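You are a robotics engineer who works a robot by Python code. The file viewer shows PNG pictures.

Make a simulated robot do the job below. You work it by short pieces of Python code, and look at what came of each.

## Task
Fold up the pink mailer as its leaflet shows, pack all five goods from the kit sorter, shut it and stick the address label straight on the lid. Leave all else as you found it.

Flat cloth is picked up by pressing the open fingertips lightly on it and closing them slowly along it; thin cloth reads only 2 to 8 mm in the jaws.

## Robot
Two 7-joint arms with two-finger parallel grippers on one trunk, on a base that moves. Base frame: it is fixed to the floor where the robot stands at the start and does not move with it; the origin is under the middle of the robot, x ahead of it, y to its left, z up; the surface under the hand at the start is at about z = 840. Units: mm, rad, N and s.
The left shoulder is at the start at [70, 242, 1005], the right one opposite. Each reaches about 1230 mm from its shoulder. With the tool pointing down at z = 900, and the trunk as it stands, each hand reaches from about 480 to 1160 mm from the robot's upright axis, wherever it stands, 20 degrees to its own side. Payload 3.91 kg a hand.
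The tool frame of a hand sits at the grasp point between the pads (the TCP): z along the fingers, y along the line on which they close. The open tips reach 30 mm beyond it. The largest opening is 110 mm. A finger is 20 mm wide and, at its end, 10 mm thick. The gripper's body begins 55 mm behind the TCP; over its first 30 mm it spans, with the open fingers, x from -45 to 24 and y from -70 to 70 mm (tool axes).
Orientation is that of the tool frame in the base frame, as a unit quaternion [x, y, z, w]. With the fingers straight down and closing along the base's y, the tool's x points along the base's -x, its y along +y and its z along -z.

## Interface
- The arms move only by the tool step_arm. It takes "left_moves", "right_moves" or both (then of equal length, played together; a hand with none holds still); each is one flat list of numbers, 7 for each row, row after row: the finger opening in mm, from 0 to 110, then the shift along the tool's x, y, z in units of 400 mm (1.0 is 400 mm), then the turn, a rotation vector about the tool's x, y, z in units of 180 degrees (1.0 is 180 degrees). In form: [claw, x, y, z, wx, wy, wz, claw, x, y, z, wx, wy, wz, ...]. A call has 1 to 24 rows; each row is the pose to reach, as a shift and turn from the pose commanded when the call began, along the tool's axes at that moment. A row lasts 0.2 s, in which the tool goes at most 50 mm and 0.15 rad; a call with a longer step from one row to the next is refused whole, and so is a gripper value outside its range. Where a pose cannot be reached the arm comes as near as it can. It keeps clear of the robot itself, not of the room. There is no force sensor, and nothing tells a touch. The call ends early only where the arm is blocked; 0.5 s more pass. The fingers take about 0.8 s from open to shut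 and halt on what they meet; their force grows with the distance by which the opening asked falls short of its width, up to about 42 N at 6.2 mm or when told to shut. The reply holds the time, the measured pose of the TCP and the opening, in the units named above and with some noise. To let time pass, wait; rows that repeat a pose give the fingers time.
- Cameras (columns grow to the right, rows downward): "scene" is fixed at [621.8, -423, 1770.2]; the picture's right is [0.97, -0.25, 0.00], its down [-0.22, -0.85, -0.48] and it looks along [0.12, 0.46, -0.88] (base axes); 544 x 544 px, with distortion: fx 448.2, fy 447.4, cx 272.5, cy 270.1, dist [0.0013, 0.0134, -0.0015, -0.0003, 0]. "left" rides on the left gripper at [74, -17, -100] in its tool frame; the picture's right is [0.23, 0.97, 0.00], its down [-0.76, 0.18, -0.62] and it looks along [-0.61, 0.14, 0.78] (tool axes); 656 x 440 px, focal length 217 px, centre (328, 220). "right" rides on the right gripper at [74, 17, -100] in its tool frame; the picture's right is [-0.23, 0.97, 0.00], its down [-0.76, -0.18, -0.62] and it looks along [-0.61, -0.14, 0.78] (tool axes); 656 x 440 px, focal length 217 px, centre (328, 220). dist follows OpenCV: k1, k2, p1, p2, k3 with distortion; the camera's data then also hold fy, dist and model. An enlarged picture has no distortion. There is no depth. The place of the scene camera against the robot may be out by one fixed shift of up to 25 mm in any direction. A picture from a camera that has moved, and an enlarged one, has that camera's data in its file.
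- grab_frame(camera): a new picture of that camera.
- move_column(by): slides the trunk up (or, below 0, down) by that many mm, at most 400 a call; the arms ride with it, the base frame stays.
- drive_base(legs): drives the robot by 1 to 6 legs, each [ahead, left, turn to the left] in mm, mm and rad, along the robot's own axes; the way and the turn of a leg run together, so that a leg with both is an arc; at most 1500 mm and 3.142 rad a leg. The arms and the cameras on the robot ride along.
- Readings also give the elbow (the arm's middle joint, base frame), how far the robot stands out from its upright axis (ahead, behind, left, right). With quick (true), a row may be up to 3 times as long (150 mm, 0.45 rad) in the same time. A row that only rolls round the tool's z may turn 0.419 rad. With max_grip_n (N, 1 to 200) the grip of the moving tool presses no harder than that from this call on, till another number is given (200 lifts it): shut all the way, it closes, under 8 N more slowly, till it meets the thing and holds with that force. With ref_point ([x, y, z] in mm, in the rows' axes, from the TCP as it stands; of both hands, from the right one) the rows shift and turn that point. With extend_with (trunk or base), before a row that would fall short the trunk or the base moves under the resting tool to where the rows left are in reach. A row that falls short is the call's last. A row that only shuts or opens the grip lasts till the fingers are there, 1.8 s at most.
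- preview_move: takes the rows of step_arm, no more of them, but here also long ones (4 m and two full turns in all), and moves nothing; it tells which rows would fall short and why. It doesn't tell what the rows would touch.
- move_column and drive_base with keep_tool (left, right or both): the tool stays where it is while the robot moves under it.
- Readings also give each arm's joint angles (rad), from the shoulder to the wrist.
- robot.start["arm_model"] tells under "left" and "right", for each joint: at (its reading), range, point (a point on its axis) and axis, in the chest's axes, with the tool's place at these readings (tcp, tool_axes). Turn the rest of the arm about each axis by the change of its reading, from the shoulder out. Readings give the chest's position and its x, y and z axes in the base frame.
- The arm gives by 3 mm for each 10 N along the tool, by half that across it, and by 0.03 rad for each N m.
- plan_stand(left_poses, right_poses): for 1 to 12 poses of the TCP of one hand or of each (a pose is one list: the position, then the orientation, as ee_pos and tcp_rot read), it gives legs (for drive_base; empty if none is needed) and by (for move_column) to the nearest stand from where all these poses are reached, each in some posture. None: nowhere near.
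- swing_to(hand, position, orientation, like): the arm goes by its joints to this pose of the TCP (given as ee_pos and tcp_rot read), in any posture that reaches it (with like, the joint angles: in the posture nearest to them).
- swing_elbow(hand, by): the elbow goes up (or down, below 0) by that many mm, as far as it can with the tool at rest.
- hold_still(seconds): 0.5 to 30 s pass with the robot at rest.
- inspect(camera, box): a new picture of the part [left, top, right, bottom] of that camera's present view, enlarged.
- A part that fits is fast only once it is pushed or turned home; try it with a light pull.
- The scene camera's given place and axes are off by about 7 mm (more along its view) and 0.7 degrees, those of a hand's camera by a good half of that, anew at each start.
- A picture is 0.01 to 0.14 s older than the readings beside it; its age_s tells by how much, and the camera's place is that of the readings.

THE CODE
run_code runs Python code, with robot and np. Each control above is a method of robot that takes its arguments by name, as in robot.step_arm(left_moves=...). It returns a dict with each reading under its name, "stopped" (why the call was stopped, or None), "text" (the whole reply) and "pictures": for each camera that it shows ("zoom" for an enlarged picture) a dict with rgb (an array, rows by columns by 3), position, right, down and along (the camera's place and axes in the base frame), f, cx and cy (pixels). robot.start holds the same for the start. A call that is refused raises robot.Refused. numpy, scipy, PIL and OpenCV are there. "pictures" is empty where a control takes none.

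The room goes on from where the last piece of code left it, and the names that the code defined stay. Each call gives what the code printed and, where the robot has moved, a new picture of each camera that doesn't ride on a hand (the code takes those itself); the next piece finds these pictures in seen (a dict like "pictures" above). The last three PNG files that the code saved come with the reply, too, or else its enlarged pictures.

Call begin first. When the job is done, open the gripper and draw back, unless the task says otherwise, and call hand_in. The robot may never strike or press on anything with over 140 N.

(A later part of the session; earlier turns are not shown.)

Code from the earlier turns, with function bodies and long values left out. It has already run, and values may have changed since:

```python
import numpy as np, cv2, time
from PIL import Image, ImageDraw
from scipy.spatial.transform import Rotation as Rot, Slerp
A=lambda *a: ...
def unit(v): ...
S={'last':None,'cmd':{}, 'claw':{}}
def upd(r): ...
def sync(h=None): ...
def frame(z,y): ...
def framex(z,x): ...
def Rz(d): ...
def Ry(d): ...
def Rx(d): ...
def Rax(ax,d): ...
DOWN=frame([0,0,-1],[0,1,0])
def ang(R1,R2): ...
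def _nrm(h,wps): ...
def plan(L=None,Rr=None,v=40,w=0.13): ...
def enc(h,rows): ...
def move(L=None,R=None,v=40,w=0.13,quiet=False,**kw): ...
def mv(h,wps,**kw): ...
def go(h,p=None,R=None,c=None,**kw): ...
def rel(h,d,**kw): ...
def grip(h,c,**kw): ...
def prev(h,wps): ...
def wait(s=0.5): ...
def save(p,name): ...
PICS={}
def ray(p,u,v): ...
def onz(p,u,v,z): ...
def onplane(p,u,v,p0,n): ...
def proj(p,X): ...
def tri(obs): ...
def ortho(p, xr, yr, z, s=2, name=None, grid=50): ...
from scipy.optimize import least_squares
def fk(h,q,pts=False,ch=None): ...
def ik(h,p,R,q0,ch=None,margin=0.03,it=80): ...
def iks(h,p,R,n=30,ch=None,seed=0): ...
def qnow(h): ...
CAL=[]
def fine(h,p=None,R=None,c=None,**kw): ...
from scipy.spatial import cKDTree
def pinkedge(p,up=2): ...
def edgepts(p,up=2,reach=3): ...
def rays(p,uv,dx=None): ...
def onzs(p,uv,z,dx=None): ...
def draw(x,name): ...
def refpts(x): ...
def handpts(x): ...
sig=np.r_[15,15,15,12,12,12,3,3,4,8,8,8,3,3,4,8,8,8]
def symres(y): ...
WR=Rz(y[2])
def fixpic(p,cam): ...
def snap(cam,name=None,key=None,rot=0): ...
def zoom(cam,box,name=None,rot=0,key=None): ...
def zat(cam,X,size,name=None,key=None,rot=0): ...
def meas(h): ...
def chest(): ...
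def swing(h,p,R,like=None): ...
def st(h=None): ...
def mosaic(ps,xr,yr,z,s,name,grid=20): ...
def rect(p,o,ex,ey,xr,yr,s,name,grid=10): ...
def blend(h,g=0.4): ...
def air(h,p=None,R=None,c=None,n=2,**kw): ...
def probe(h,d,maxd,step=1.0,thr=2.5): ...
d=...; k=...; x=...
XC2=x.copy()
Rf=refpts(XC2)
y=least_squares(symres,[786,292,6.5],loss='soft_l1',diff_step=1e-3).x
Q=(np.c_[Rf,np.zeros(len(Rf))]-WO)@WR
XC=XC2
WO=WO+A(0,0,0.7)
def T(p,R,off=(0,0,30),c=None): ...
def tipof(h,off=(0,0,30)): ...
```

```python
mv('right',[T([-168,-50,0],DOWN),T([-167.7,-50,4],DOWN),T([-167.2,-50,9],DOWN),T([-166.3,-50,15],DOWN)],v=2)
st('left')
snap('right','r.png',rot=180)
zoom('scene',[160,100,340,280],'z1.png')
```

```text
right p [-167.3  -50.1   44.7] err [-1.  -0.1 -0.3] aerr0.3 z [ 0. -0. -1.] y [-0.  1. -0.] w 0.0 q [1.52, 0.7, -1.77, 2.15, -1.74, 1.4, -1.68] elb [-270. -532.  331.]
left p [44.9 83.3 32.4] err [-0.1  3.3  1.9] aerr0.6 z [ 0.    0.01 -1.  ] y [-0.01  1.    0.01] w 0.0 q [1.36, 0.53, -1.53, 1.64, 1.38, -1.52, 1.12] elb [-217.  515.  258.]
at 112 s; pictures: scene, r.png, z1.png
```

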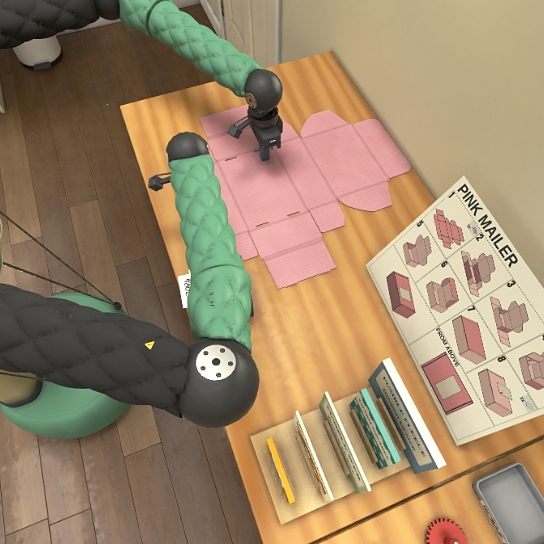

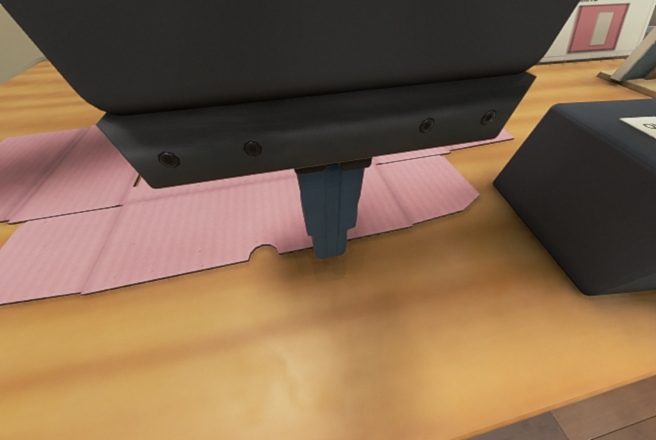

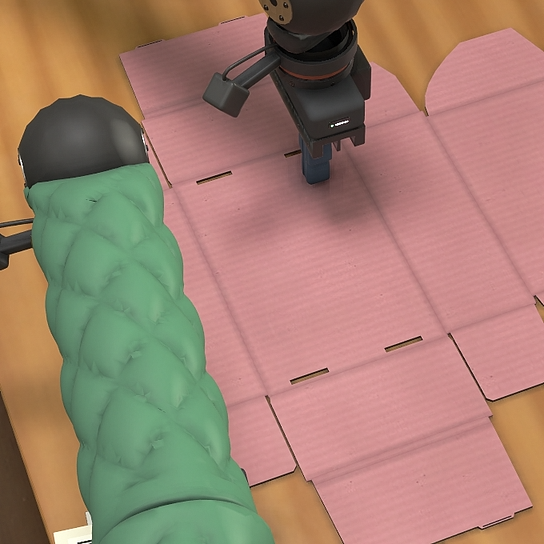

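```python
lib4=r'''
BU,BV=79.3,120.0; TK=3.0
def _m(P,s): return [(a,b*s) for a,b in P]
PAN={'base':(None,None,None,[(-BU,-BV),(BU,-BV),(BU,BV),(-BU,BV)]),
 'F':('base',(-BU,0),(0,1),[(-BU,-118),(-161.3,-118),(-161.3,-10),(-154,-7),(-151,0),(-154,7),(-161.3,10),(-161.3,118),(-BU,118)]),
 'B':('base',(BU,0),(0,-1),[(BU,-118),(161.6,-118),(161.6,118),(BU,118)]),
 'lid':('B',(161.6,0),(0,-1),[(161.6,-110),(316,-110),(316,110),(161.6,110)]),
 'tuck':('lid',(316,0),(0,-1),[(316,-105),(372,-105),(386,-99),(392.5,-84),(392.5,84),(386,99),(372,105),(316,105)])}
for nm,s in (('L',1),('R',-1)):
    PAN['eF'+nm]=('F',(0,118*s),(s,0),_m([(-82,118),(-82,188),(-86,192.5),(-144,192.5),(-156,167),(-159,118)],s))
    PAN['eB'+nm]=('B',(0,118*s),(s,0),_m([(82,118),(82,188),(86,192.5),(144,192.5),(156,167),(159,118)],s))
    PAN['w'+nm]=('lid',(0,110*s),(s,0),_m([(164,110),(166,120),(172,134),(181,147),(194,160),(210,172),(229,184),(283,184),(309,110)],s))
    PAN['S'+nm]=('base',(0,BV*s),(s,0),_m([(-80.3,BV),(-80.3,204),(80.3,204),(80.3,BV)],s))
    PAN['sp'+nm]=('S'+nm,(0,204*s),(s,0),_m([(-76.3,204),(-76.3,210),(76.3,210),(76.3,204)],s))
    PAN['I'+nm]=('sp'+nm,(0,210*s),(s,0),_m([(-76.3,210),(-73,291),(-57,291),(-55,294.5),(-28,294.5),(-26,291),(26,291),(28,294.5),(55,294.5),(57,291),(73,291),(76.3,210)],s))
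SLOTS=[[(a*26,s*111.5),(a*58,s*111.5),(a*58,s*116),(a*26,s*116)] for a in (1,-1) for s in (1,-1)]
M={'x':-0.5,'y':0.,'yaw':0.,'z':0.,'pitch':0.,'roll':0.}
for k in PAN:
    if k!='base': M[k]=0.
HZ=1.5
def ptf(k,m=None):
    m=M if m is None else m
    par,pt,ax,_=PAN[k]
    if par is None: return Rz(m['yaw'])@Ry(m['pitch'])@Rx(m['roll']),A(m['x'],m['y'],m['z'])
    R,t=ptf(par,m); Rh=Rax([ax[0],ax[1],0],m[k]); p=A(pt[0],pt[1],HZ)
    return R@Rh,R@(p-Rh@p)+t
def pp(k,u,v,z=1.5,m=None):
    R,t=ptf(k,m); return R@A(u,v,z)+t
def bx(p,m=None):
    R,t=ptf('base',m); return R@A(p)+t
def bR(m=None): return ptf('base',m)[0]
def overlay(p,name,m=None,rot=0,only=None,z=3.0,scale=1,extra=None):
    im=Image.fromarray(p['rgb']); 
    if scale!=1: im=im.resize((int(im.width*scale),int(im.height*scale)),Image.BICUBIC)
    d=ImageDraw.Draw(im)
    polys=[(k,PAN[k][3]) for k in PAN if only is None or k in only]+([('base',s) for s in SLOTS] if only is None or 'base' in only else [])
    for k,P in polys:
        X=np.array([pp(k,a,b,z,m) for a,b in P+[P[0]]])
        for a,b in zip(X[:-1],X[1:]):
            n=max(2,int(np.linalg.norm(a-b)/3)); Q=np.linspace(a,b,n)
            Q=Q[(Q-p['position'])@p['along']>10]
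            if len(Q)==0: continue
            for u,v in (proj(p,Q)+0.5)*scale-0.5: d.rectangle([u-.5,v-.5,u+.5,v+.5],fill=(0,60,255))
    for X in (extra if extra is not None else []):
        u,v=(proj(p,X)+0.5)*scale-0.5; d.ellipse([u-3,v-3,u+3,v+3],outline=(255,255,0))
    im.rotate(rot,expand=True).save(name)
def fitm(obs,keys,m=None,apply=True):
    # obs: (pic,u,v,panel,a,b[,z])
    m=dict(M if m is None else m)
    def res(x):
        mm=dict(m); mm.update(zip(keys,x))
        return np.concatenate([proj(o[0],pp(o[3],o[4],o[5],o[6] if len(o)>6 else 3.0,mm))-A(o[1],o[2]) for o in obs]+[(x-x0)*1e-3])
    x0=A([m[k] for k in keys]); r=least_squares(res,x0); out=dict(zip(keys,r.x))
    print({k:round(float(v),1) for k,v in out.items()},r.fun[:2*len(obs)].round(1))
    if apply: M.update(out)
    return out
'''
open('lib4.py','w').write(lib4); exec(lib4)
p=zoom('scene',[180,90,420,330],key='a'); overlay(p,'o.png',scale=1.6)
p=zat('right',[-160,-50,10],130,key='b'); overlay(p,'o2.png',rot=180)
```

```text
at 112 s; pictures: o.png, o2.png
```

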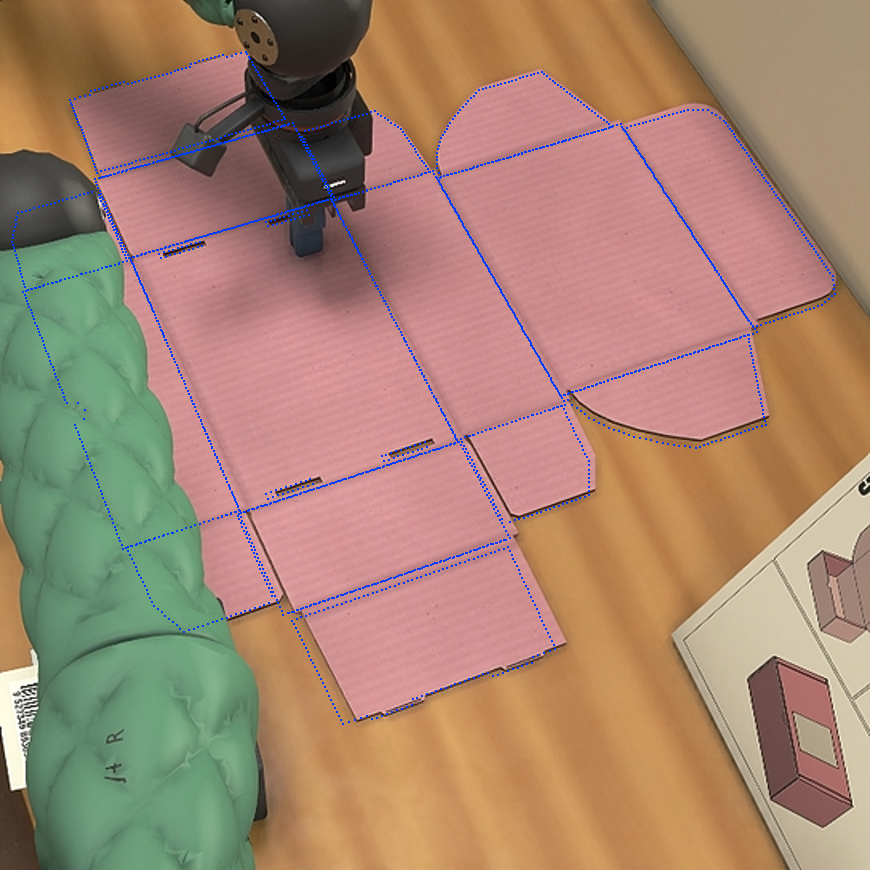

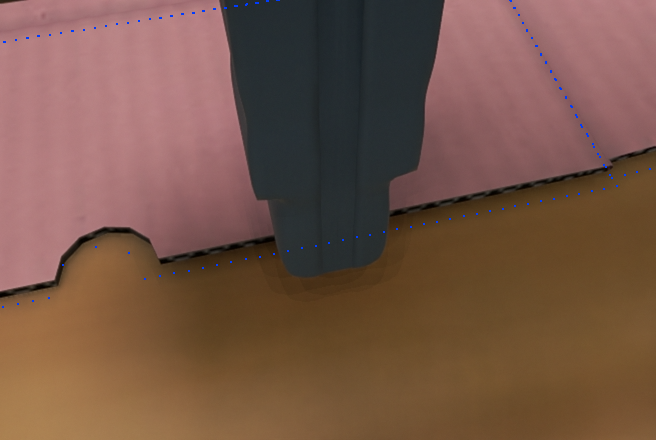

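```python
mv('right',[T([-180,-50,20],DOWN),T([-180,-25,20],DOWN)],v=10)
mv('left',[T([45,80,30],DOWN)],v=15)
RL=Rz(-90)@DOWN
mv('left',[T([55,60,30],RL,c=110),T([55,40,30],Rz(-179)@DOWN,c=110)],w=0.15)
air('left',*T([55,40,12],Rz(-179)@DOWN)[:2])
def autofit(ps,keys=('x','y','yaw'),only=None,gate=8,apply=True,reach=8):
    # fit model outline to pink/wood edges
    E=[]
    for p in ps:
        try: e=edgepts(p,1,reach)[::3]; E.append((p,e))
        except Exception as ex: pass
    m=dict(M)
    segs=[(k,a,b) for k in PAN if (only is None or k in only) for a,b in zip(PAN[k][3],PAN[k][3][1:]+PAN[k][3][:1])]
    def segpx(p,mm):
        tf={k:ptf(k,mm) for k in PAN}
        Xa=np.array([tf[k][0]@A(*a,3)+tf[k][1] for k,a,b in segs]); Xb=np.array([tf[k][0]@A(*b,3)+tf[k][1] for k,a,b in segs])
        return proj(p,Xa),proj(p,Xb)
    for g in [gate*2,gate,gate/2,3]:
        asg=[]
        for p,e in E:
            a,b=segpx(p,m); ab=b-a; t=np.clip(((e[:,None]-a)*ab).sum(2)/((ab*ab).sum(1)+1e-9),0,1)
            d=np.linalg.norm(e[:,None]-a-t[...,None]*ab,axis=2); j=d.argmin(1); k=d.min(1)<g; asg.append((e[k],j[k]))
        def res(x):
            mm=dict(m); mm.update(zip(keys,x)); out=[]
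            for (p,_),(e,j) in zip(E,asg):
                a,b=segpx(p,mm); ab=(b-a)[j]; n=np.c_[-ab[:,1],ab[:,0]]/np.linalg.norm(ab,axis=1)[:,None]; out.append(((e-a[j])*n).sum(1))
            return np.concatenate(out+[(x-x0)*0.02])
        x0=A([m[k] for k in keys]); r=least_squares(res,x0,loss='soft_l1'); m.update(zip(keys,r.x))
    print({k:round(float(m[k]),1) for k in keys},len(r.fun),np.median(np.abs(r.fun)).round(2))
    if apply: M.update(m)
p=zoom('scene',[180,90,420,330],key='a'); autofit([p]); overlay(p,'o.png',scale=1.6)
```

```text
right p [-180.   -24.6   50.6] err [0.  0.4 0.6] aerr0.2 z [ 0. -0. -1.] y [-0.  1. -0.] w 0.0 q [1.52, 0.66, -1.76, 2.17, -1.74, 1.42, -1.63] elb [-259. -512.  330.]
left p [44.1 83.  60.5] err [-0.9  3.   0.5] aerr0.5 z [ 0.    0.01 -1.  ] y [-0.    1.    0.01] w 0.0 q [1.4, 0.53, -1.52, 1.65, 1.4, -1.55, 1.13] elb [-216.  515.  278.]
left p [54.6 42.  61.5] err [-0.4  2.   1.5] aerr0.4 z [-0.    0.01 -1.  ] y [ 0.02 -1.   -0.01] w 109.8 q [1.49, 0.46, -1.63, 1.59, 1.48, -1.48, -1.97] elb [-197.  479.  307.]
left p [55.8 42.  42.2] err [0.8 2.  0.2] aerr0.5 z [ 0.01  0.01 -1.  ] y [ 0.02 -1.   -0.01] w 109.8 q [1.47, 0.46, -1.63, 1.59, 1.46, -1.46, -1.97] elb [-196.  479.  299.]
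{'x': 3.0, 'y': 0.8, 'yaw': 1.0} 382 0.58
at 121 s; pictures: scene, o.png
```

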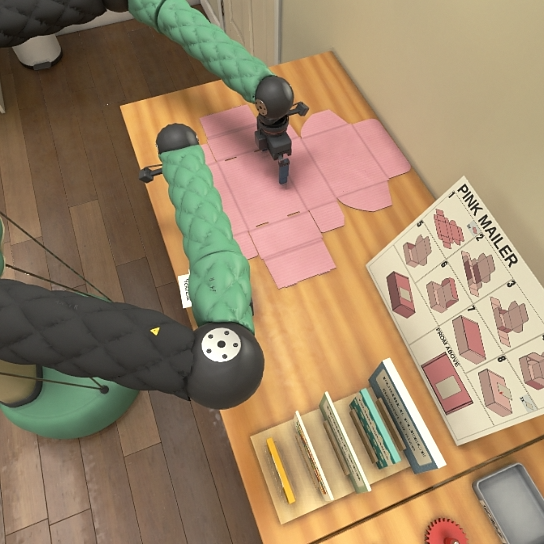

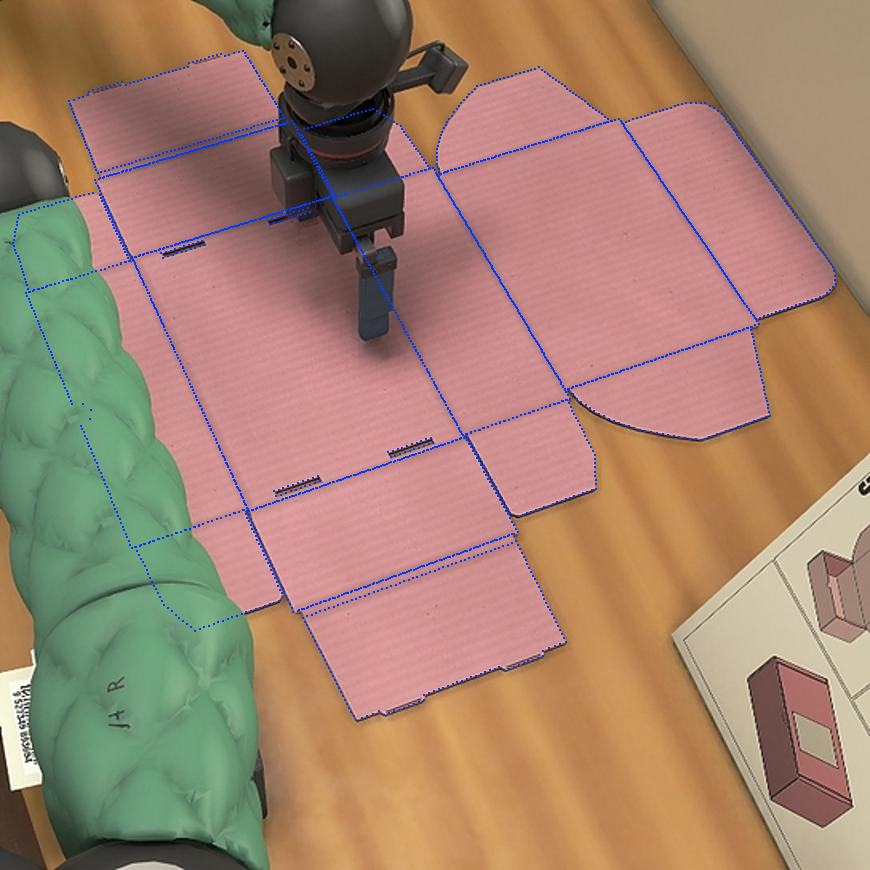

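```python
mv('left',[T([55,40,-3],Rz(-179)@DOWN)],v=5)
e=pp('F',-161.3,-30); print(e)
Rf_=Rz(M['yaw'])@Ry(1.5)@DOWN; print(Rf_[:,2])
LEAD=(-10,0,30)
mv('right',[T([e[0]-4,e[1],6],Rf_,LEAD),T([e[0]-4,e[1],-0.3],Rf_,LEAD)],v=10)
mv('right',[T([e[0]+2.0,e[1],0],Rf_,LEAD)],v=2); print(tipof('right',LEAD))
p=zat('right',[-160,-30,5],110,'z1.png',rot=180)
mv('right',[T([e[0]+2.3,e[1],5],Rf_,LEAD)],v=1); print(tipof('right',LEAD))
p=zat('right',[-160,-30,5],110); overlay(p,'z2.png',rot=180)
mv('right',[T([e[0]+3,e[1],12],Rf_,LEAD)],v=1); print(tipof('right',LEAD))
p=zat('right',[-160,-30,10],110); overlay(p,'z3.png',rot=180)
```

```text
left p [54.7 41.3 31.9] err [-0.3  1.3  4.9] aerr0.3 z [ 0. -0. -1.] y [ 0.02 -1.    0.  ] w 109.7 q [1.46, 0.46, -1.64, 1.58, 1.46, -1.44, -1.98] elb [-195.  475.  295.]
[-157.81758047  -31.89704712    1.5       ]
[-0.02617334 -0.00043487 -0.99965732]
right p [-171.5  -33.1   29.8] err [-0.5 -1.1 -0.2] aerr0.4 z [-0.02 -0.   -1.  ] y [-0.01  1.   -0.  ] w 0.0 q [1.52, 0.66, -1.78, 2.14, -1.73, 1.4, -1.68] elb [-259. -515.  320.]
right p [-167.3  -33.1   29.2] err [-2.3 -1.1 -1.1] aerr0.4 z [-0.03 -0.   -1.  ] y [-0.01  1.   -0.  ] w 0.0 q [1.52, 0.66, -1.78, 2.12, -1.72, 1.4, -1.69] elb [-258. -516.  321.]
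[-158.09046088  -33.12588423   -1.05159886]
right p [-166.6  -31.6   34.5] err [-1.9  0.4 -0.8] aerr0.4 z [-0.03 -0.   -1.  ] y [-0.01  1.   -0.  ] w 0.0 q [1.52, 0.66, -1.77, 2.13, -1.71, 1.4, -1.69] elb [-258. -515.  321.]
[-157.40235757  -31.59731829    4.24840114]
right p [-164.8  -32.7   41.2] err [-0.8 -0.7 -1.1] aerr0.4 z [-0.02 -0.   -1.  ] y [-0.01  1.   -0.  ] w 0.0 q [1.53, 0.66, -1.76, 2.13, -1.71, 1.4, -1.69] elb [-258. -517.  327.]
[-155.50325313  -32.70577269   10.98540408]
at 127 s; pictures: scene, z1.png, z2.png, z3.png
```

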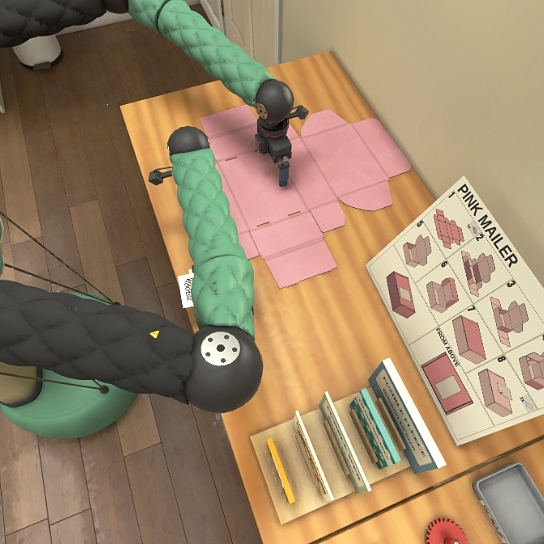

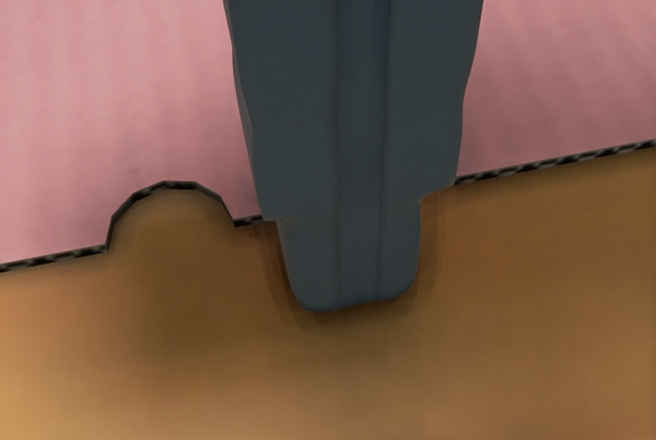

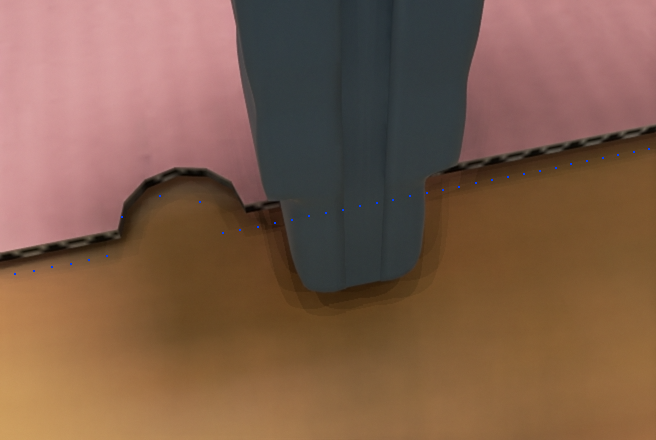

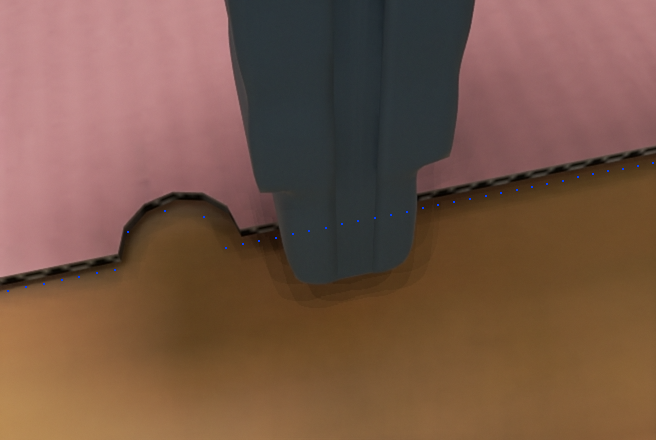

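```python
p=zoom('scene',[180,90,420,330],key='a'); autofit([p]); overlay(p,'o.png',scale=1.6)
st()
zat('left',[55,40,0],200,'z1.png')
p=zat('right',[-160,-30,10],200); overlay(p,'z3.png',rot=180)
```

```text
{'x': 4.3, 'y': 0.7, 'yaw': 1.2} 370 0.56
left p [56.9 40.3 32.1] err [1.9 0.3 5.1] aerr0.3 z [ 0. -0. -1.] y [ 0.02 -1.    0.  ] w 109.7 q [1.46, 0.46, -1.64, 1.58, 1.46, -1.44, -1.98] elb [-195.  475.  295.]
right p [-164.8  -32.7   41.2] err [-0.8 -0.7 -1.1] aerr0.4 z [-0.02 -0.   -1.  ] y [-0.01  1.   -0.  ] w 0.0 q [1.53, 0.66, -1.76, 2.13, -1.71, 1.4, -1.69] elb [-258. -517.  327.]
at 127 s; pictures: o.png, z1.png, z3.png
```

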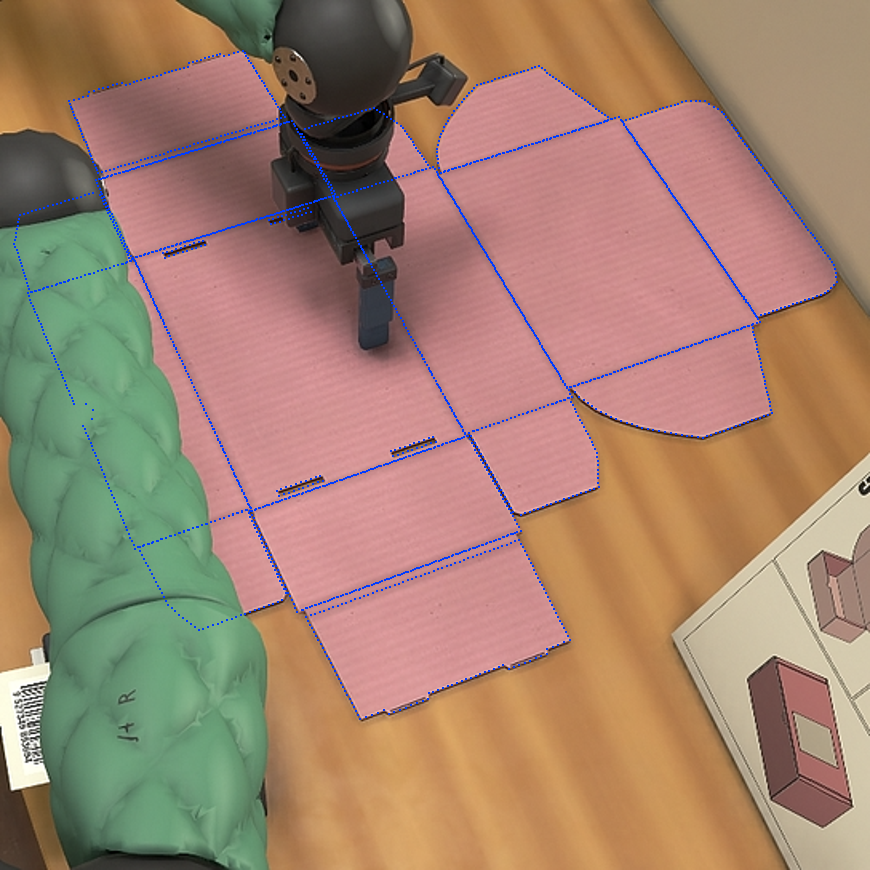

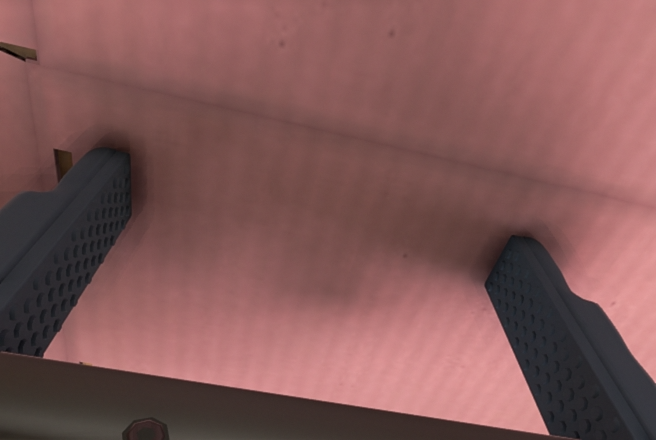

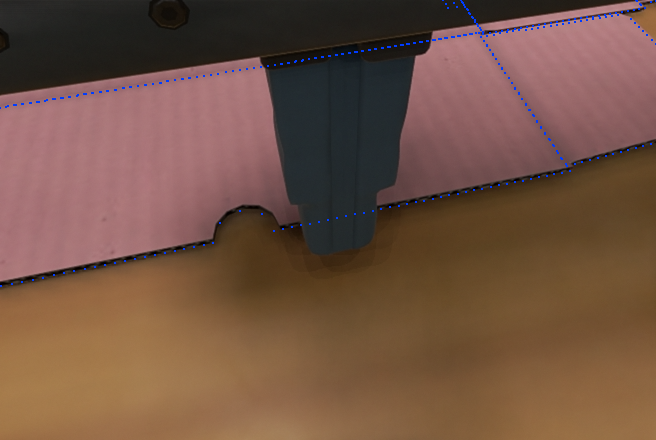

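```python
mv('right',[T([-175,-35,25],DOWN)],v=15)
Rp=Rz(M['yaw'])@Ry(-3)@Rz(-90)@DOWN; print(Rp.round(2))
OP=80; PAD=(0,-OP/2,30)
e=pp('F',-161.3,-30)
mv('right',[T([e[0]-8,e[1],25],Rp,PAD,OP)],w=0.15)
air('right',*T([e[0]-5,e[1],8],Rp,PAD)[:2])
mv('right',[T([e[0]-5,e[1],0],Rp,PAD)],v=4); print(tipof('right',PAD))
mv('right',[T([e[0]+3.5,e[1],0],Rp,PAD)],v=2); print(tipof('right',PAD)); st('left')
p=snap('right'); overlay(p,'z1.png',rot=180)
mv('right',[T([e[0]+4,e[1],6],Rp,PAD),T([e[0]+5.3,e[1],14],Rp,PAD),T([e[0]+7,e[1],22],Rp,PAD)],v=8); print(tipof('right',PAD)); st('left')
p=snap('right'); overlay(p,'z2.png',rot=180)
```

```text
right p [-175.2  -34.9   52.9] err [-0.2  0.1 -2.1] aerr0.4 z [ 0.01  0.   -1.  ] y [0. 1. 0.] w 0.0 q [1.54, 0.68, -1.76, 2.17, -1.72, 1.42, -1.64] elb [-261. -522.  336.]
[[-0.02  1.    0.05]
 [ 1.    0.02  0.  ]
 [-0.    0.05 -1.  ]]
right p [-126.1  -32.9   56.9] err [-0.2 -0.9 -0.2] aerr0.2 z [ 0.05  0.   -1.  ] y [1.   0.02 0.05] w 80.1 q [1.48, 0.66, -1.67, 2.08, -1.77, 1.46, -0.17] elb [-260. -515.  310.]
right p [-122.9  -31.5   40. ] err [ 0.   0.5 -0.1] aerr0.6 z [ 0.05 -0.01 -1.  ] y [1.   0.02 0.05] w 80.1 q [1.46, 0.66, -1.68, 2.07, -1.79, 1.45, -0.17] elb [-258. -512.  299.]
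right p [-121.7  -32.9   32.8] err [ 1.2 -1.   0.7] aerr0.5 z [ 0.05 -0.   -1.  ] y [1.   0.02 0.05] w 80.1 q [1.45, 0.66, -1.69, 2.06, -1.8, 1.44, -0.17] elb [-259. -515.  298.]
[-160.25219616  -33.61692389    0.91564035]
right p [-117.2  -32.7   31.1] err [-2.8 -0.8 -1. ] aerr0.4 z [ 0.05  0.   -1.  ] y [1.   0.02 0.05] w 80.9 q [1.45, 0.66, -1.69, 2.05, -1.8, 1.44, -0.19] elb [-259. -511.  295.]
[-155.73691094  -33.43859291   -0.74112283]
left p [56.9 40.5 32.2] err [1.9 0.5 5.2] aerr0.4 z [ 0.01 -0.   -1.  ] y [ 0.02 -1.    0.  ] w 109.8 q [1.46, 0.46, -1.64, 1.58, 1.46, -1.44, -1.98] elb [-192.  477.  293.]
right p [-113.1  -33.3   52.9] err [-2.2 -1.4 -1.2] aerr0.2 z [ 0.05 -0.   -1.  ] y [1.   0.02 0.05] w 81.0 q [1.48, 0.66, -1.68, 2.05, -1.77, 1.45, -0.19] elb [-255. -510.  308.]
[-151.50259216  -34.12551298   20.84943059]
left p [57.2 41.4 32.3] err [2.2 1.4 5.3] aerr0.4 z [ 0.01 -0.   -1.  ] y [ 0.02 -1.    0.  ] w 109.8 q [1.46, 0.46, -1.64, 1.57, 1.46, -1.44, -1.98] elb [-195.  477.  299.]
at 135 s; pictures: scene, z1.png, z2.png
```

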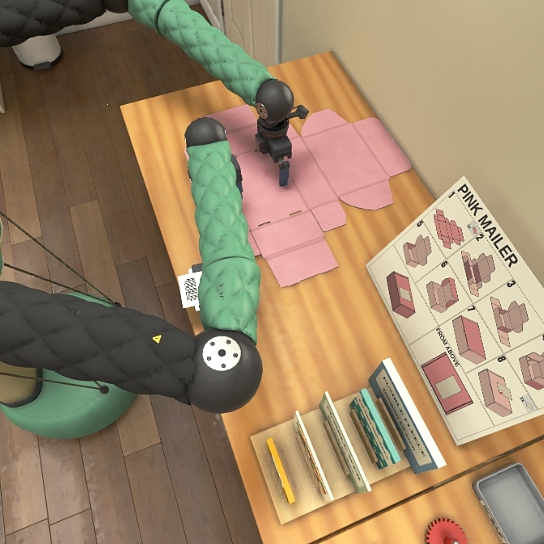

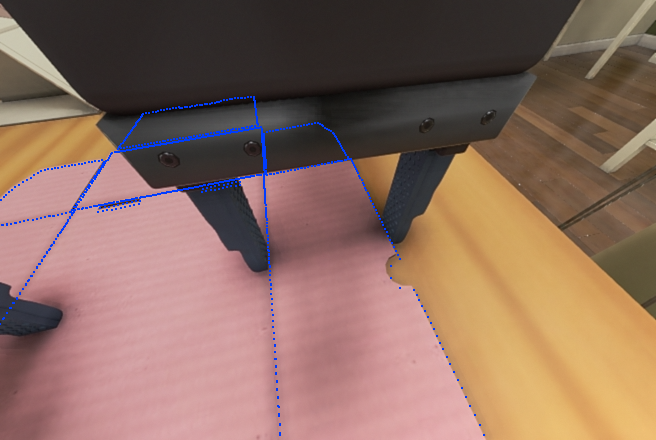

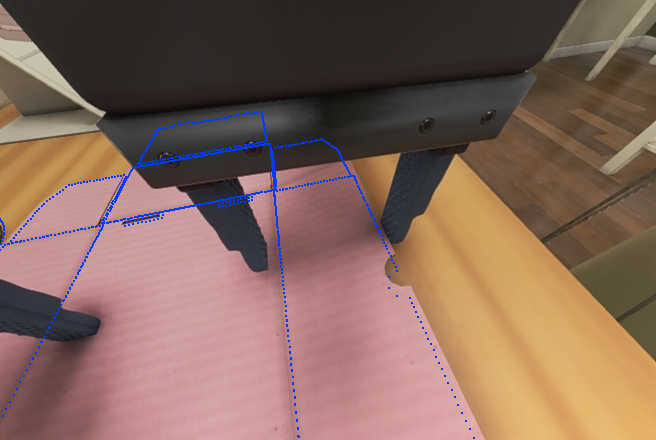

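```python
def fw(th,r,phi,op,v=-30,off=0):
    # near pad's tip at polar (r,th) about front hinge
    R=bR()@Ry(-phi)@Rz(-90)@DOWN; t=np.radians(th)
    p=bx([-BU-r*np.cos(t)-off*np.sin(t),v,1.5+r*np.sin(t)-off*np.cos(t)])
    return T(p,R,(0,-op/2,30),op)
print(fw(15,78,3,80)[0],S['cmd']['right'][0])
mv('right',[fw(20,78,8,80),fw(26,78,16,80),fw(32,77,26,80),fw(38,75,38,80),fw(42,70,45,80,off=1.5),fw(45,58,45,70,off=1.5)],v=8,w=0.08)
p=snap('right'); overlay(p,'z2.png',rot=180)
```

```text
[-111.25488701  -31.80691589   53.74020981] [-110.91110734  -31.95127435   54.05232429]
right p [-112.4  -33.    86.7] err [ 0.4 -1.2 -0.7] aerr0.3 z [ 0.71  0.01 -0.71] y [0.71 0.02 0.71] w 70.0 q [1.5, 0.69, -1.79, 2.31, -2.59, 1.49, 0.13] elb [-268. -526.  312.]
at 139 s; pictures: scene, z2.png
```

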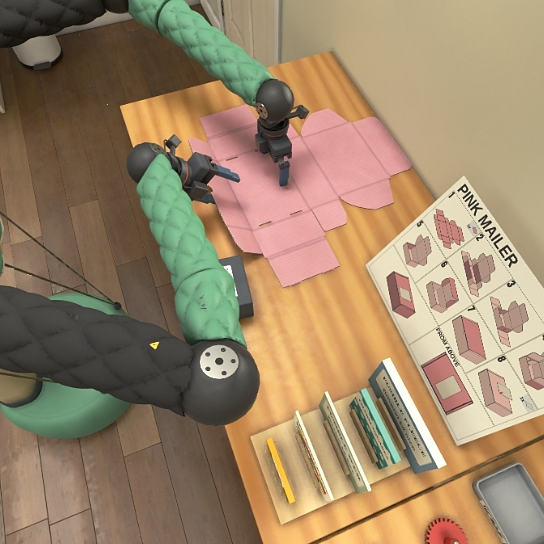

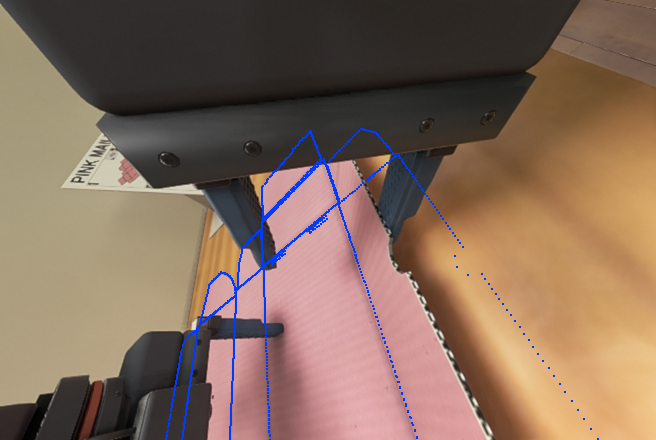

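```python
mv('right',[fw(45,55,45,20,off=1.5)]+[fw(t,55,90-t,20,off=1.5) for t in range(50,95,5)],v=10,w=0.1)
M['F']=90
p=snap('right'); overlay(p,'z1.png',rot=180)
mv('right',[fw(90,55,0,90,off=1.5),fw(90,55,0,90,off=45)],v=8)
wait(1.0)
p=snap('right',key='b'); overlay(p,'z2.png',rot=180)
p=zoom('scene',[160,120,330,290],key='a'); overlay(p,'o.png',scale=1.5)
```

```text
right p [-67.1 -31.7  88. ] err [-1.3 -0.9  1.5] aerr0.3 z [ 0. -0. -1.] y [1.   0.03 0.  ] w 20.3 q [1.52, 0.62, -1.64, 1.93, -1.66, 1.49, -0.29] elb [-252. -500.  329.]
right p [-36.8 -31.1  86.9] err [37.5 -0.1  0.4] aerr0.4 z [ 0.   -0.01 -1.  ] y [1.   0.02 0.  ] w 90.1 q [1.52, 0.61, -1.65, 1.87, -1.66, 1.48, -0.34] elb [-241. -490.  332.]
at 144 s; pictures: scene, z1.png, z2.png, o.png
```

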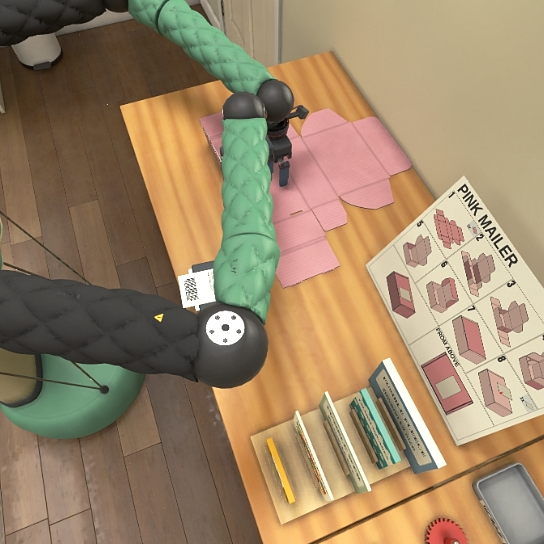

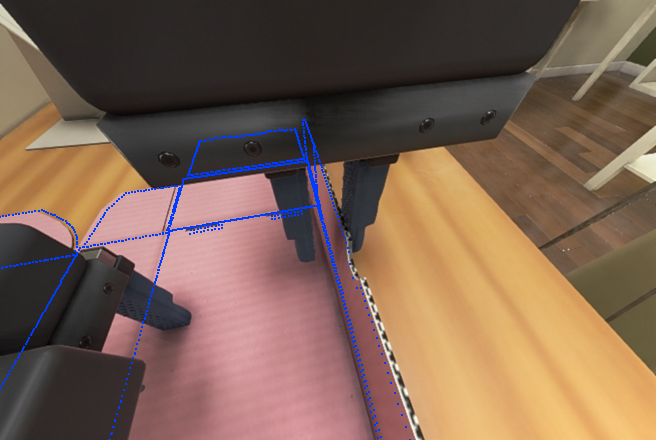

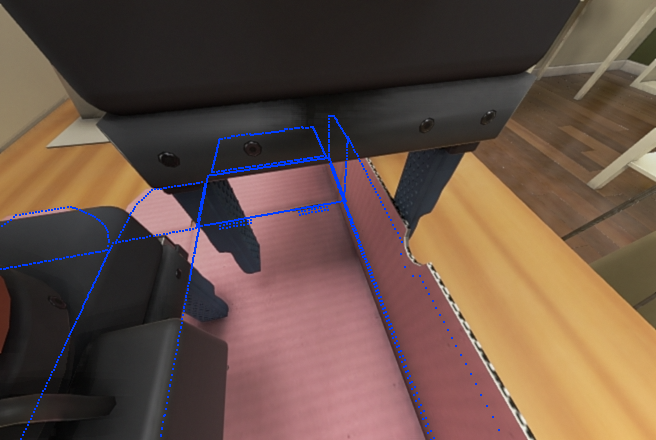

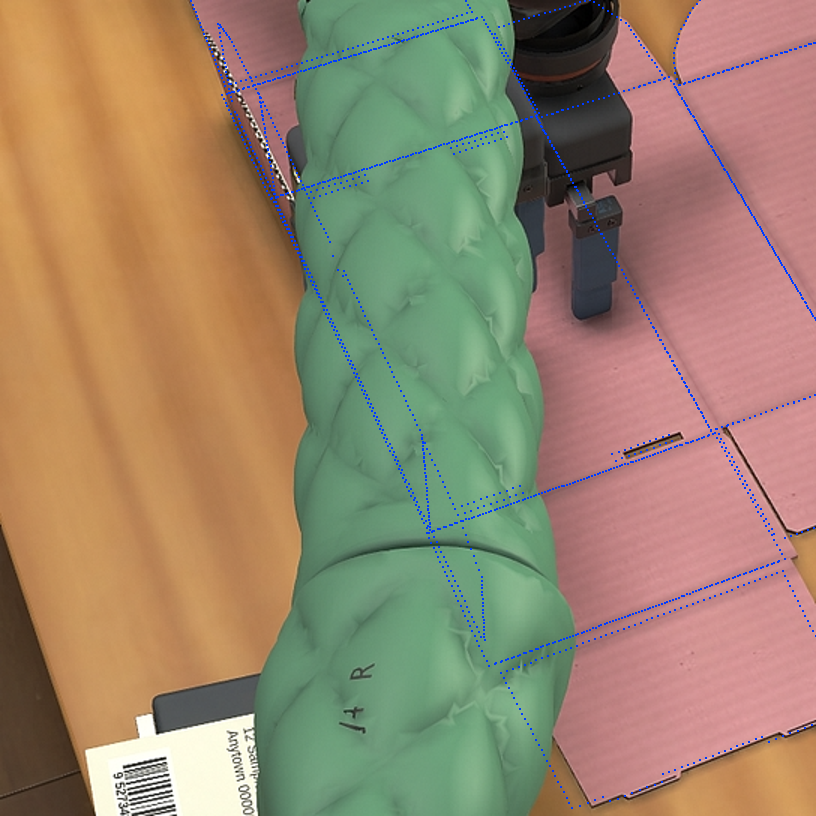

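```python
KEYS=('t:','left_','right_','trunk travel','robot x','stands out','chest ')
def extra(r): return [l for l in r['text'].split('\n') if l.strip() and not l.startswith(KEYS)]
def move(L=None,R=None,v=40,w=0.13,quiet=False,**kw):
    rows=plan(L,R,v,w); n=len(next(iter(rows.values())))
    i=0; ok=True
    while i<n:
        j=min(n,i+24)
        while j>i+1 and any(ang(S['cmd'][k][1],rows[k][t][1])>2.9 for k in rows for t in range(i,j)): j-=1
        args={k+'_moves':enc(k,rows[k][i:j]) for k in rows}
        r=upd(robot.step_arm(**args,**kw)); ex=extra(r)
        for k in rows:
            S['cmd'][k]=rows[k][j-1][:2]; S['claw'][k]=rows[k][j-1][2]
        far=any(np.linalg.norm(meas(k)[0]-S['cmd'][k][0])>14 for k in rows)
        if ex: print('MSG',ex)
        if r['stopped'] or far or any('short' in l for l in ex):
            print('STOPPED',r['stopped'],'far',far); ok=False
            for k in rows: st(k); sync(k); S['claw'][k]=S['last'][k+'_gripper_width'] if S['claw'][k]>3 else S['claw'][k]
            break
        i=j
    if not quiet and ok:
        for k in rows: st(k)
    if not ok and S.get('strict',True): raise RuntimeError('move fell short')
    return ok
sync('right')
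mv('right',[fw(90,55,0,90,off=45)],v=8)
wait(1.0)
p=snap('right',key='b'); overlay(p,'z2.png',rot=180)
```

```text
MSG ["right joints allow a turn about the tool's z of: [3.316, -2.618]"]
right p [-75.  -30.   85.1] err [-0.7  1.  -1.4] aerr0.2 z [-0.  0. -1.] y [ 1.    0.02 -0.  ] w 89.9 q [1.51, 0.63, -1.65, 1.95, -1.66, 1.48, -0.28] elb [-247. -497.  328.]
at 146 s; pictures: scene, z2.png
```

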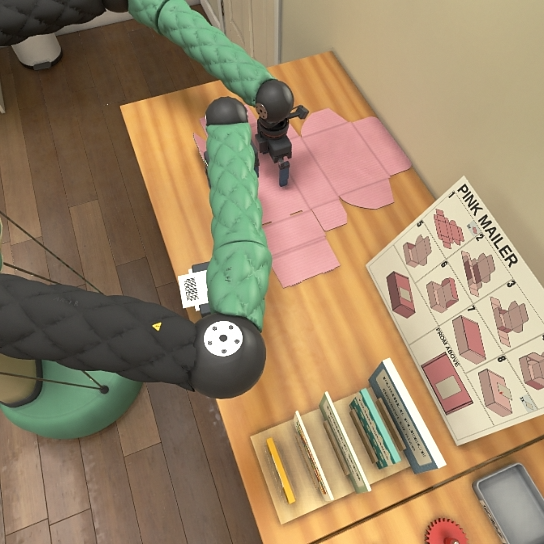

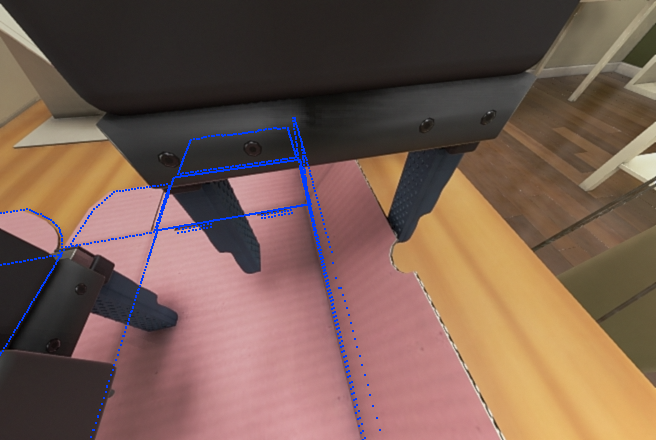

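```python
KEYS=KEYS+('right joints allow','left joints allow')
mv('right',[fw(90,55,0,110,off=80)],v=8)
wait(1.0)
p=snap('right',key='b'); 
M['F']=50; autofit([p],keys=('F',),only=['F'],gate=15,reach=5); overlay(p,'z2.png',rot=180)
wait(5.0)
p=snap('right',key='b'); autofit([p],keys=('F',),only=['F'],gate=15,reach=5)
```

```text
right p [-100.   -30.9   85.2] err [-0.8  0.7 -1.3] aerr0.2 z [-0.  0. -1.] y [ 1.    0.02 -0.  ] w 109.8 q [1.51, 0.65, -1.65, 2.01, -1.67, 1.49, -0.24] elb [-255. -506.  328.]
{'F': 59.4} 60 0.95
{'F': 59.3} 60 1.22
at 154 s; pictures: scene, z2.png
```

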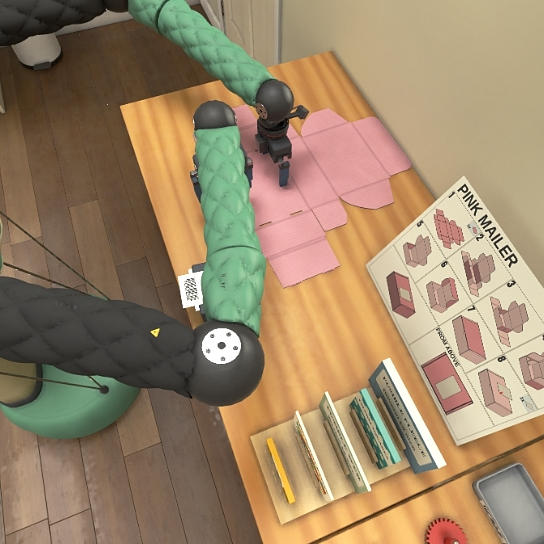

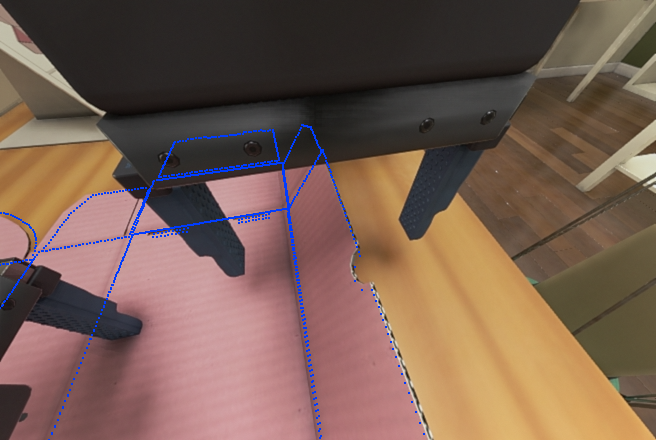

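```python
FIST=[A(a,b,29.5) for a in (-10,10) for b in (-10,10)]
def touch(k,u,v,R,m,side=0,gap=0,corners=None,c=0):
    # fist touches panel k at (u,v); side 0 = outer face (z=0), 1 = inner face (z=3)
    Rk,t=ptf(k,m); n=Rk[:,2]*(1 if side else -1); P=Rk@A(u,v,3.0*side)+t+n*gap
    cs=np.array(FIST if corners is None else corners); d=(cs@R.T)@n; wts=np.exp(-(d-d.min())/1.0); off=(cs*wts[:,None]).sum(0)/wts.sum()
    p=P-R@off; p=p+n*((off@R.T)@n-d.min())
    return (p,R,c)
def mm(**kw): m=dict(M); m.update(kw); return m
R45=bR()@Ry(-45)@Rz(-90)@DOWN
mv('right',[([-110,-31,130],None,110),([-170,-31,130],R45,0),touch('F',-BU-65,-30,R45,mm(F=59),gap=12)])
mv('right',[touch('F',-BU-65,-30,R45,mm(F=t)) for t in range(60,126,5)],v=10)
wait(1.0)
p=snap('right',key='b'); M['F']=125; overlay(p,'z1.png',rot=180)
mv('right',[touch('F',-BU-65,-30,R45,mm(F=t)) for t in range(120,64,-10)],v=10)
wait(1.0)
p=snap('right',key='b'); M['F']=90; overlay(p,'z2.png',rot=180)
```

```text
right p [-146.7  -31.3   64.2] err [0.5 1.3 0.1] aerr0.4 z [ 0.7   0.02 -0.71] y [0.71 0.01 0.7 ] w 0.0 q [1.49, 0.68, -1.85, 2.35, -2.64, 1.51, 0.21] elb [-263. -525.  308.]
right p [-66.1 -29.7  70.6] err [-0.2  1.2  0.7] aerr0.7 z [ 0.71  0.03 -0.71] y [0.71 0.01 0.71] w 0.0 q [1.52, 0.67, -1.82, 2.2, -2.58, 1.39, 0.12] elb [-259. -519.  318.]
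right p [-126.   -31.7   75. ] err [-0.2  0.4 -0.9] aerr0.4 z [ 0.7   0.02 -0.71] y [0.71 0.01 0.7 ] w 0.0 q [1.51, 0.69, -1.82, 2.32, -2.6, 1.48, 0.17] elb [-269. -529.  313.]
at 164 s; pictures: scene, z1.png, z2.png
```

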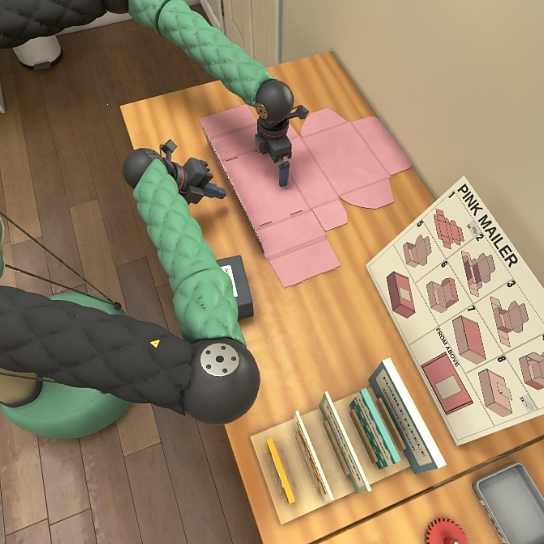

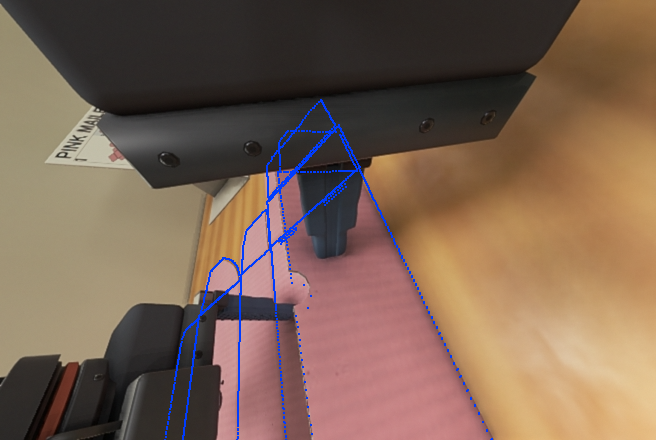

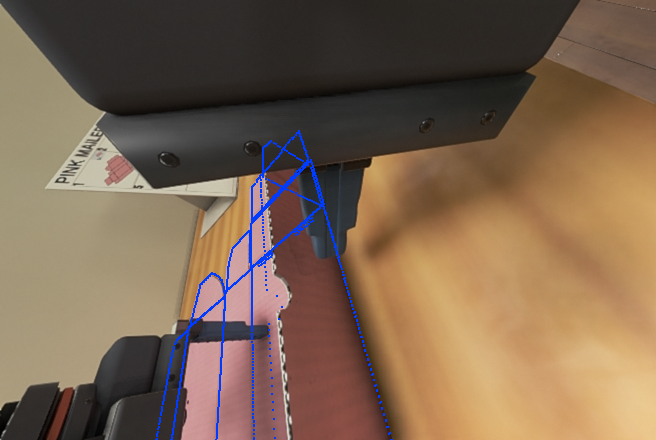

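```python
p=zoom('scene',[180,90,420,330],key='a'); autofit([p],only=[k for k in PAN if k not in('F','eFL','eFR')]); 
pb=PICS['b']
fitm([(pb,655-283,439-380,'F',-161.3,30,1.5)],['F'],apply=False)
for a in [80,83,86,89]:
    X=np.array([pp('F',-161.3,v,1.5,mm(F=a)) for v in (-10,10,30,50)]); print(a,(A(655,439)-proj(pb,X)).round().tolist())
M['F']=85; overlay(p,'o.png',scale=1.6)
p=zat('right',pp('F',-161,10),150); overlay(p,'z1.png',rot=180,z=1.5,only=['F'])
```

```text
{'x': 8.0, 'y': 0.0, 'yaw': 2.4} 354 0.51
{'F': 87.1} [10.3 21.5]
80 [[278.0, 277.0], [282.0, 311.0], [287.0, 352.0], [292.0, 405.0]]
83 [[273.0, 280.0], [276.0, 314.0], [280.0, 355.0], [285.0, 407.0]]
86 [[269.0, 283.0], [271.0, 316.0], [275.0, 358.0], [279.0, 409.0]]
89 [[265.0, 286.0], [267.0, 319.0], [270.0, 360.0], [273.0, 411.0]]
at 164 s; pictures: o.png, z1.png
```

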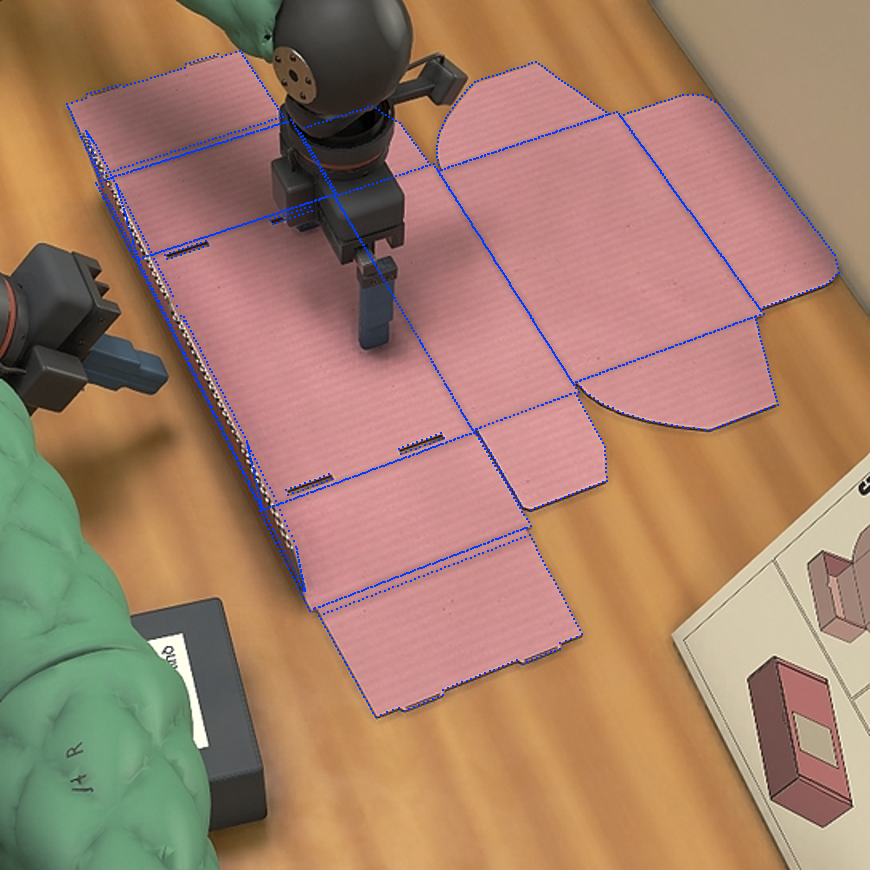

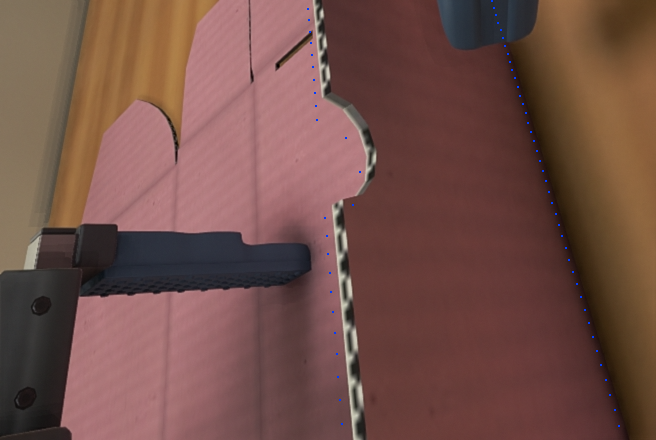

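```python
R45=bR()@Ry(-45)@Rz(-90)@DOWN
mv('right',[touch('F',-BU-65,-30,R45,mm(F=t)) for t in list(range(75,131,5))+[131]],v=10)
wait(1.0)
p=zat('right',pp('F',-161,10,m=mm(F=131)),150); overlay(p,'z2.png',m=mm(F=131),rot=180,z=1.5,only=['F'])
mv('right',[touch('F',-BU-65,-30,R45,mm(F=t)) for t in range(120,64,-10)],v=10)
wait(1.0)
M['F']=88
p=zat('right',pp('F',-161,10),150); overlay(p,'z1.png',rot=180,z=1.5,only=['F'])
p=zoom('scene',[180,90,420,330],key='a'); autofit([p],only=[k for k in PAN if k not in('F','eFL','eFR')]); 
C=[fixpic(c[2],c[0]) for c in CAL]
ortho(zoom('scene',[100,40,544,484]),[-330,430],[-480,520],0,1.0,'o.png')
```

```text
right p [-56.1 -32.3  68.9] err [-2.3  0.3  0.6] aerr0.6 z [ 0.7   0.03 -0.71] y [0.71 0.02 0.7 ] w 0.0 q [1.51, 0.67, -1.82, 2.18, -2.58, 1.36, 0.09] elb [-264. -520.  321.]
right p [-121.4  -35.4   75.5] err [ 0.   0.1 -0.4] aerr0.5 z [ 0.71  0.03 -0.71] y [0.71 0.02 0.71] w 0.0 q [1.52, 0.7, -1.83, 2.32, -2.6, 1.46, 0.16] elb [-267. -529.  317.]
{'x': 8.0, 'y': 0.1, 'yaw': 2.4} 363 0.53
at 172 s; pictures: scene, z2.png, z1.png, o.png
```

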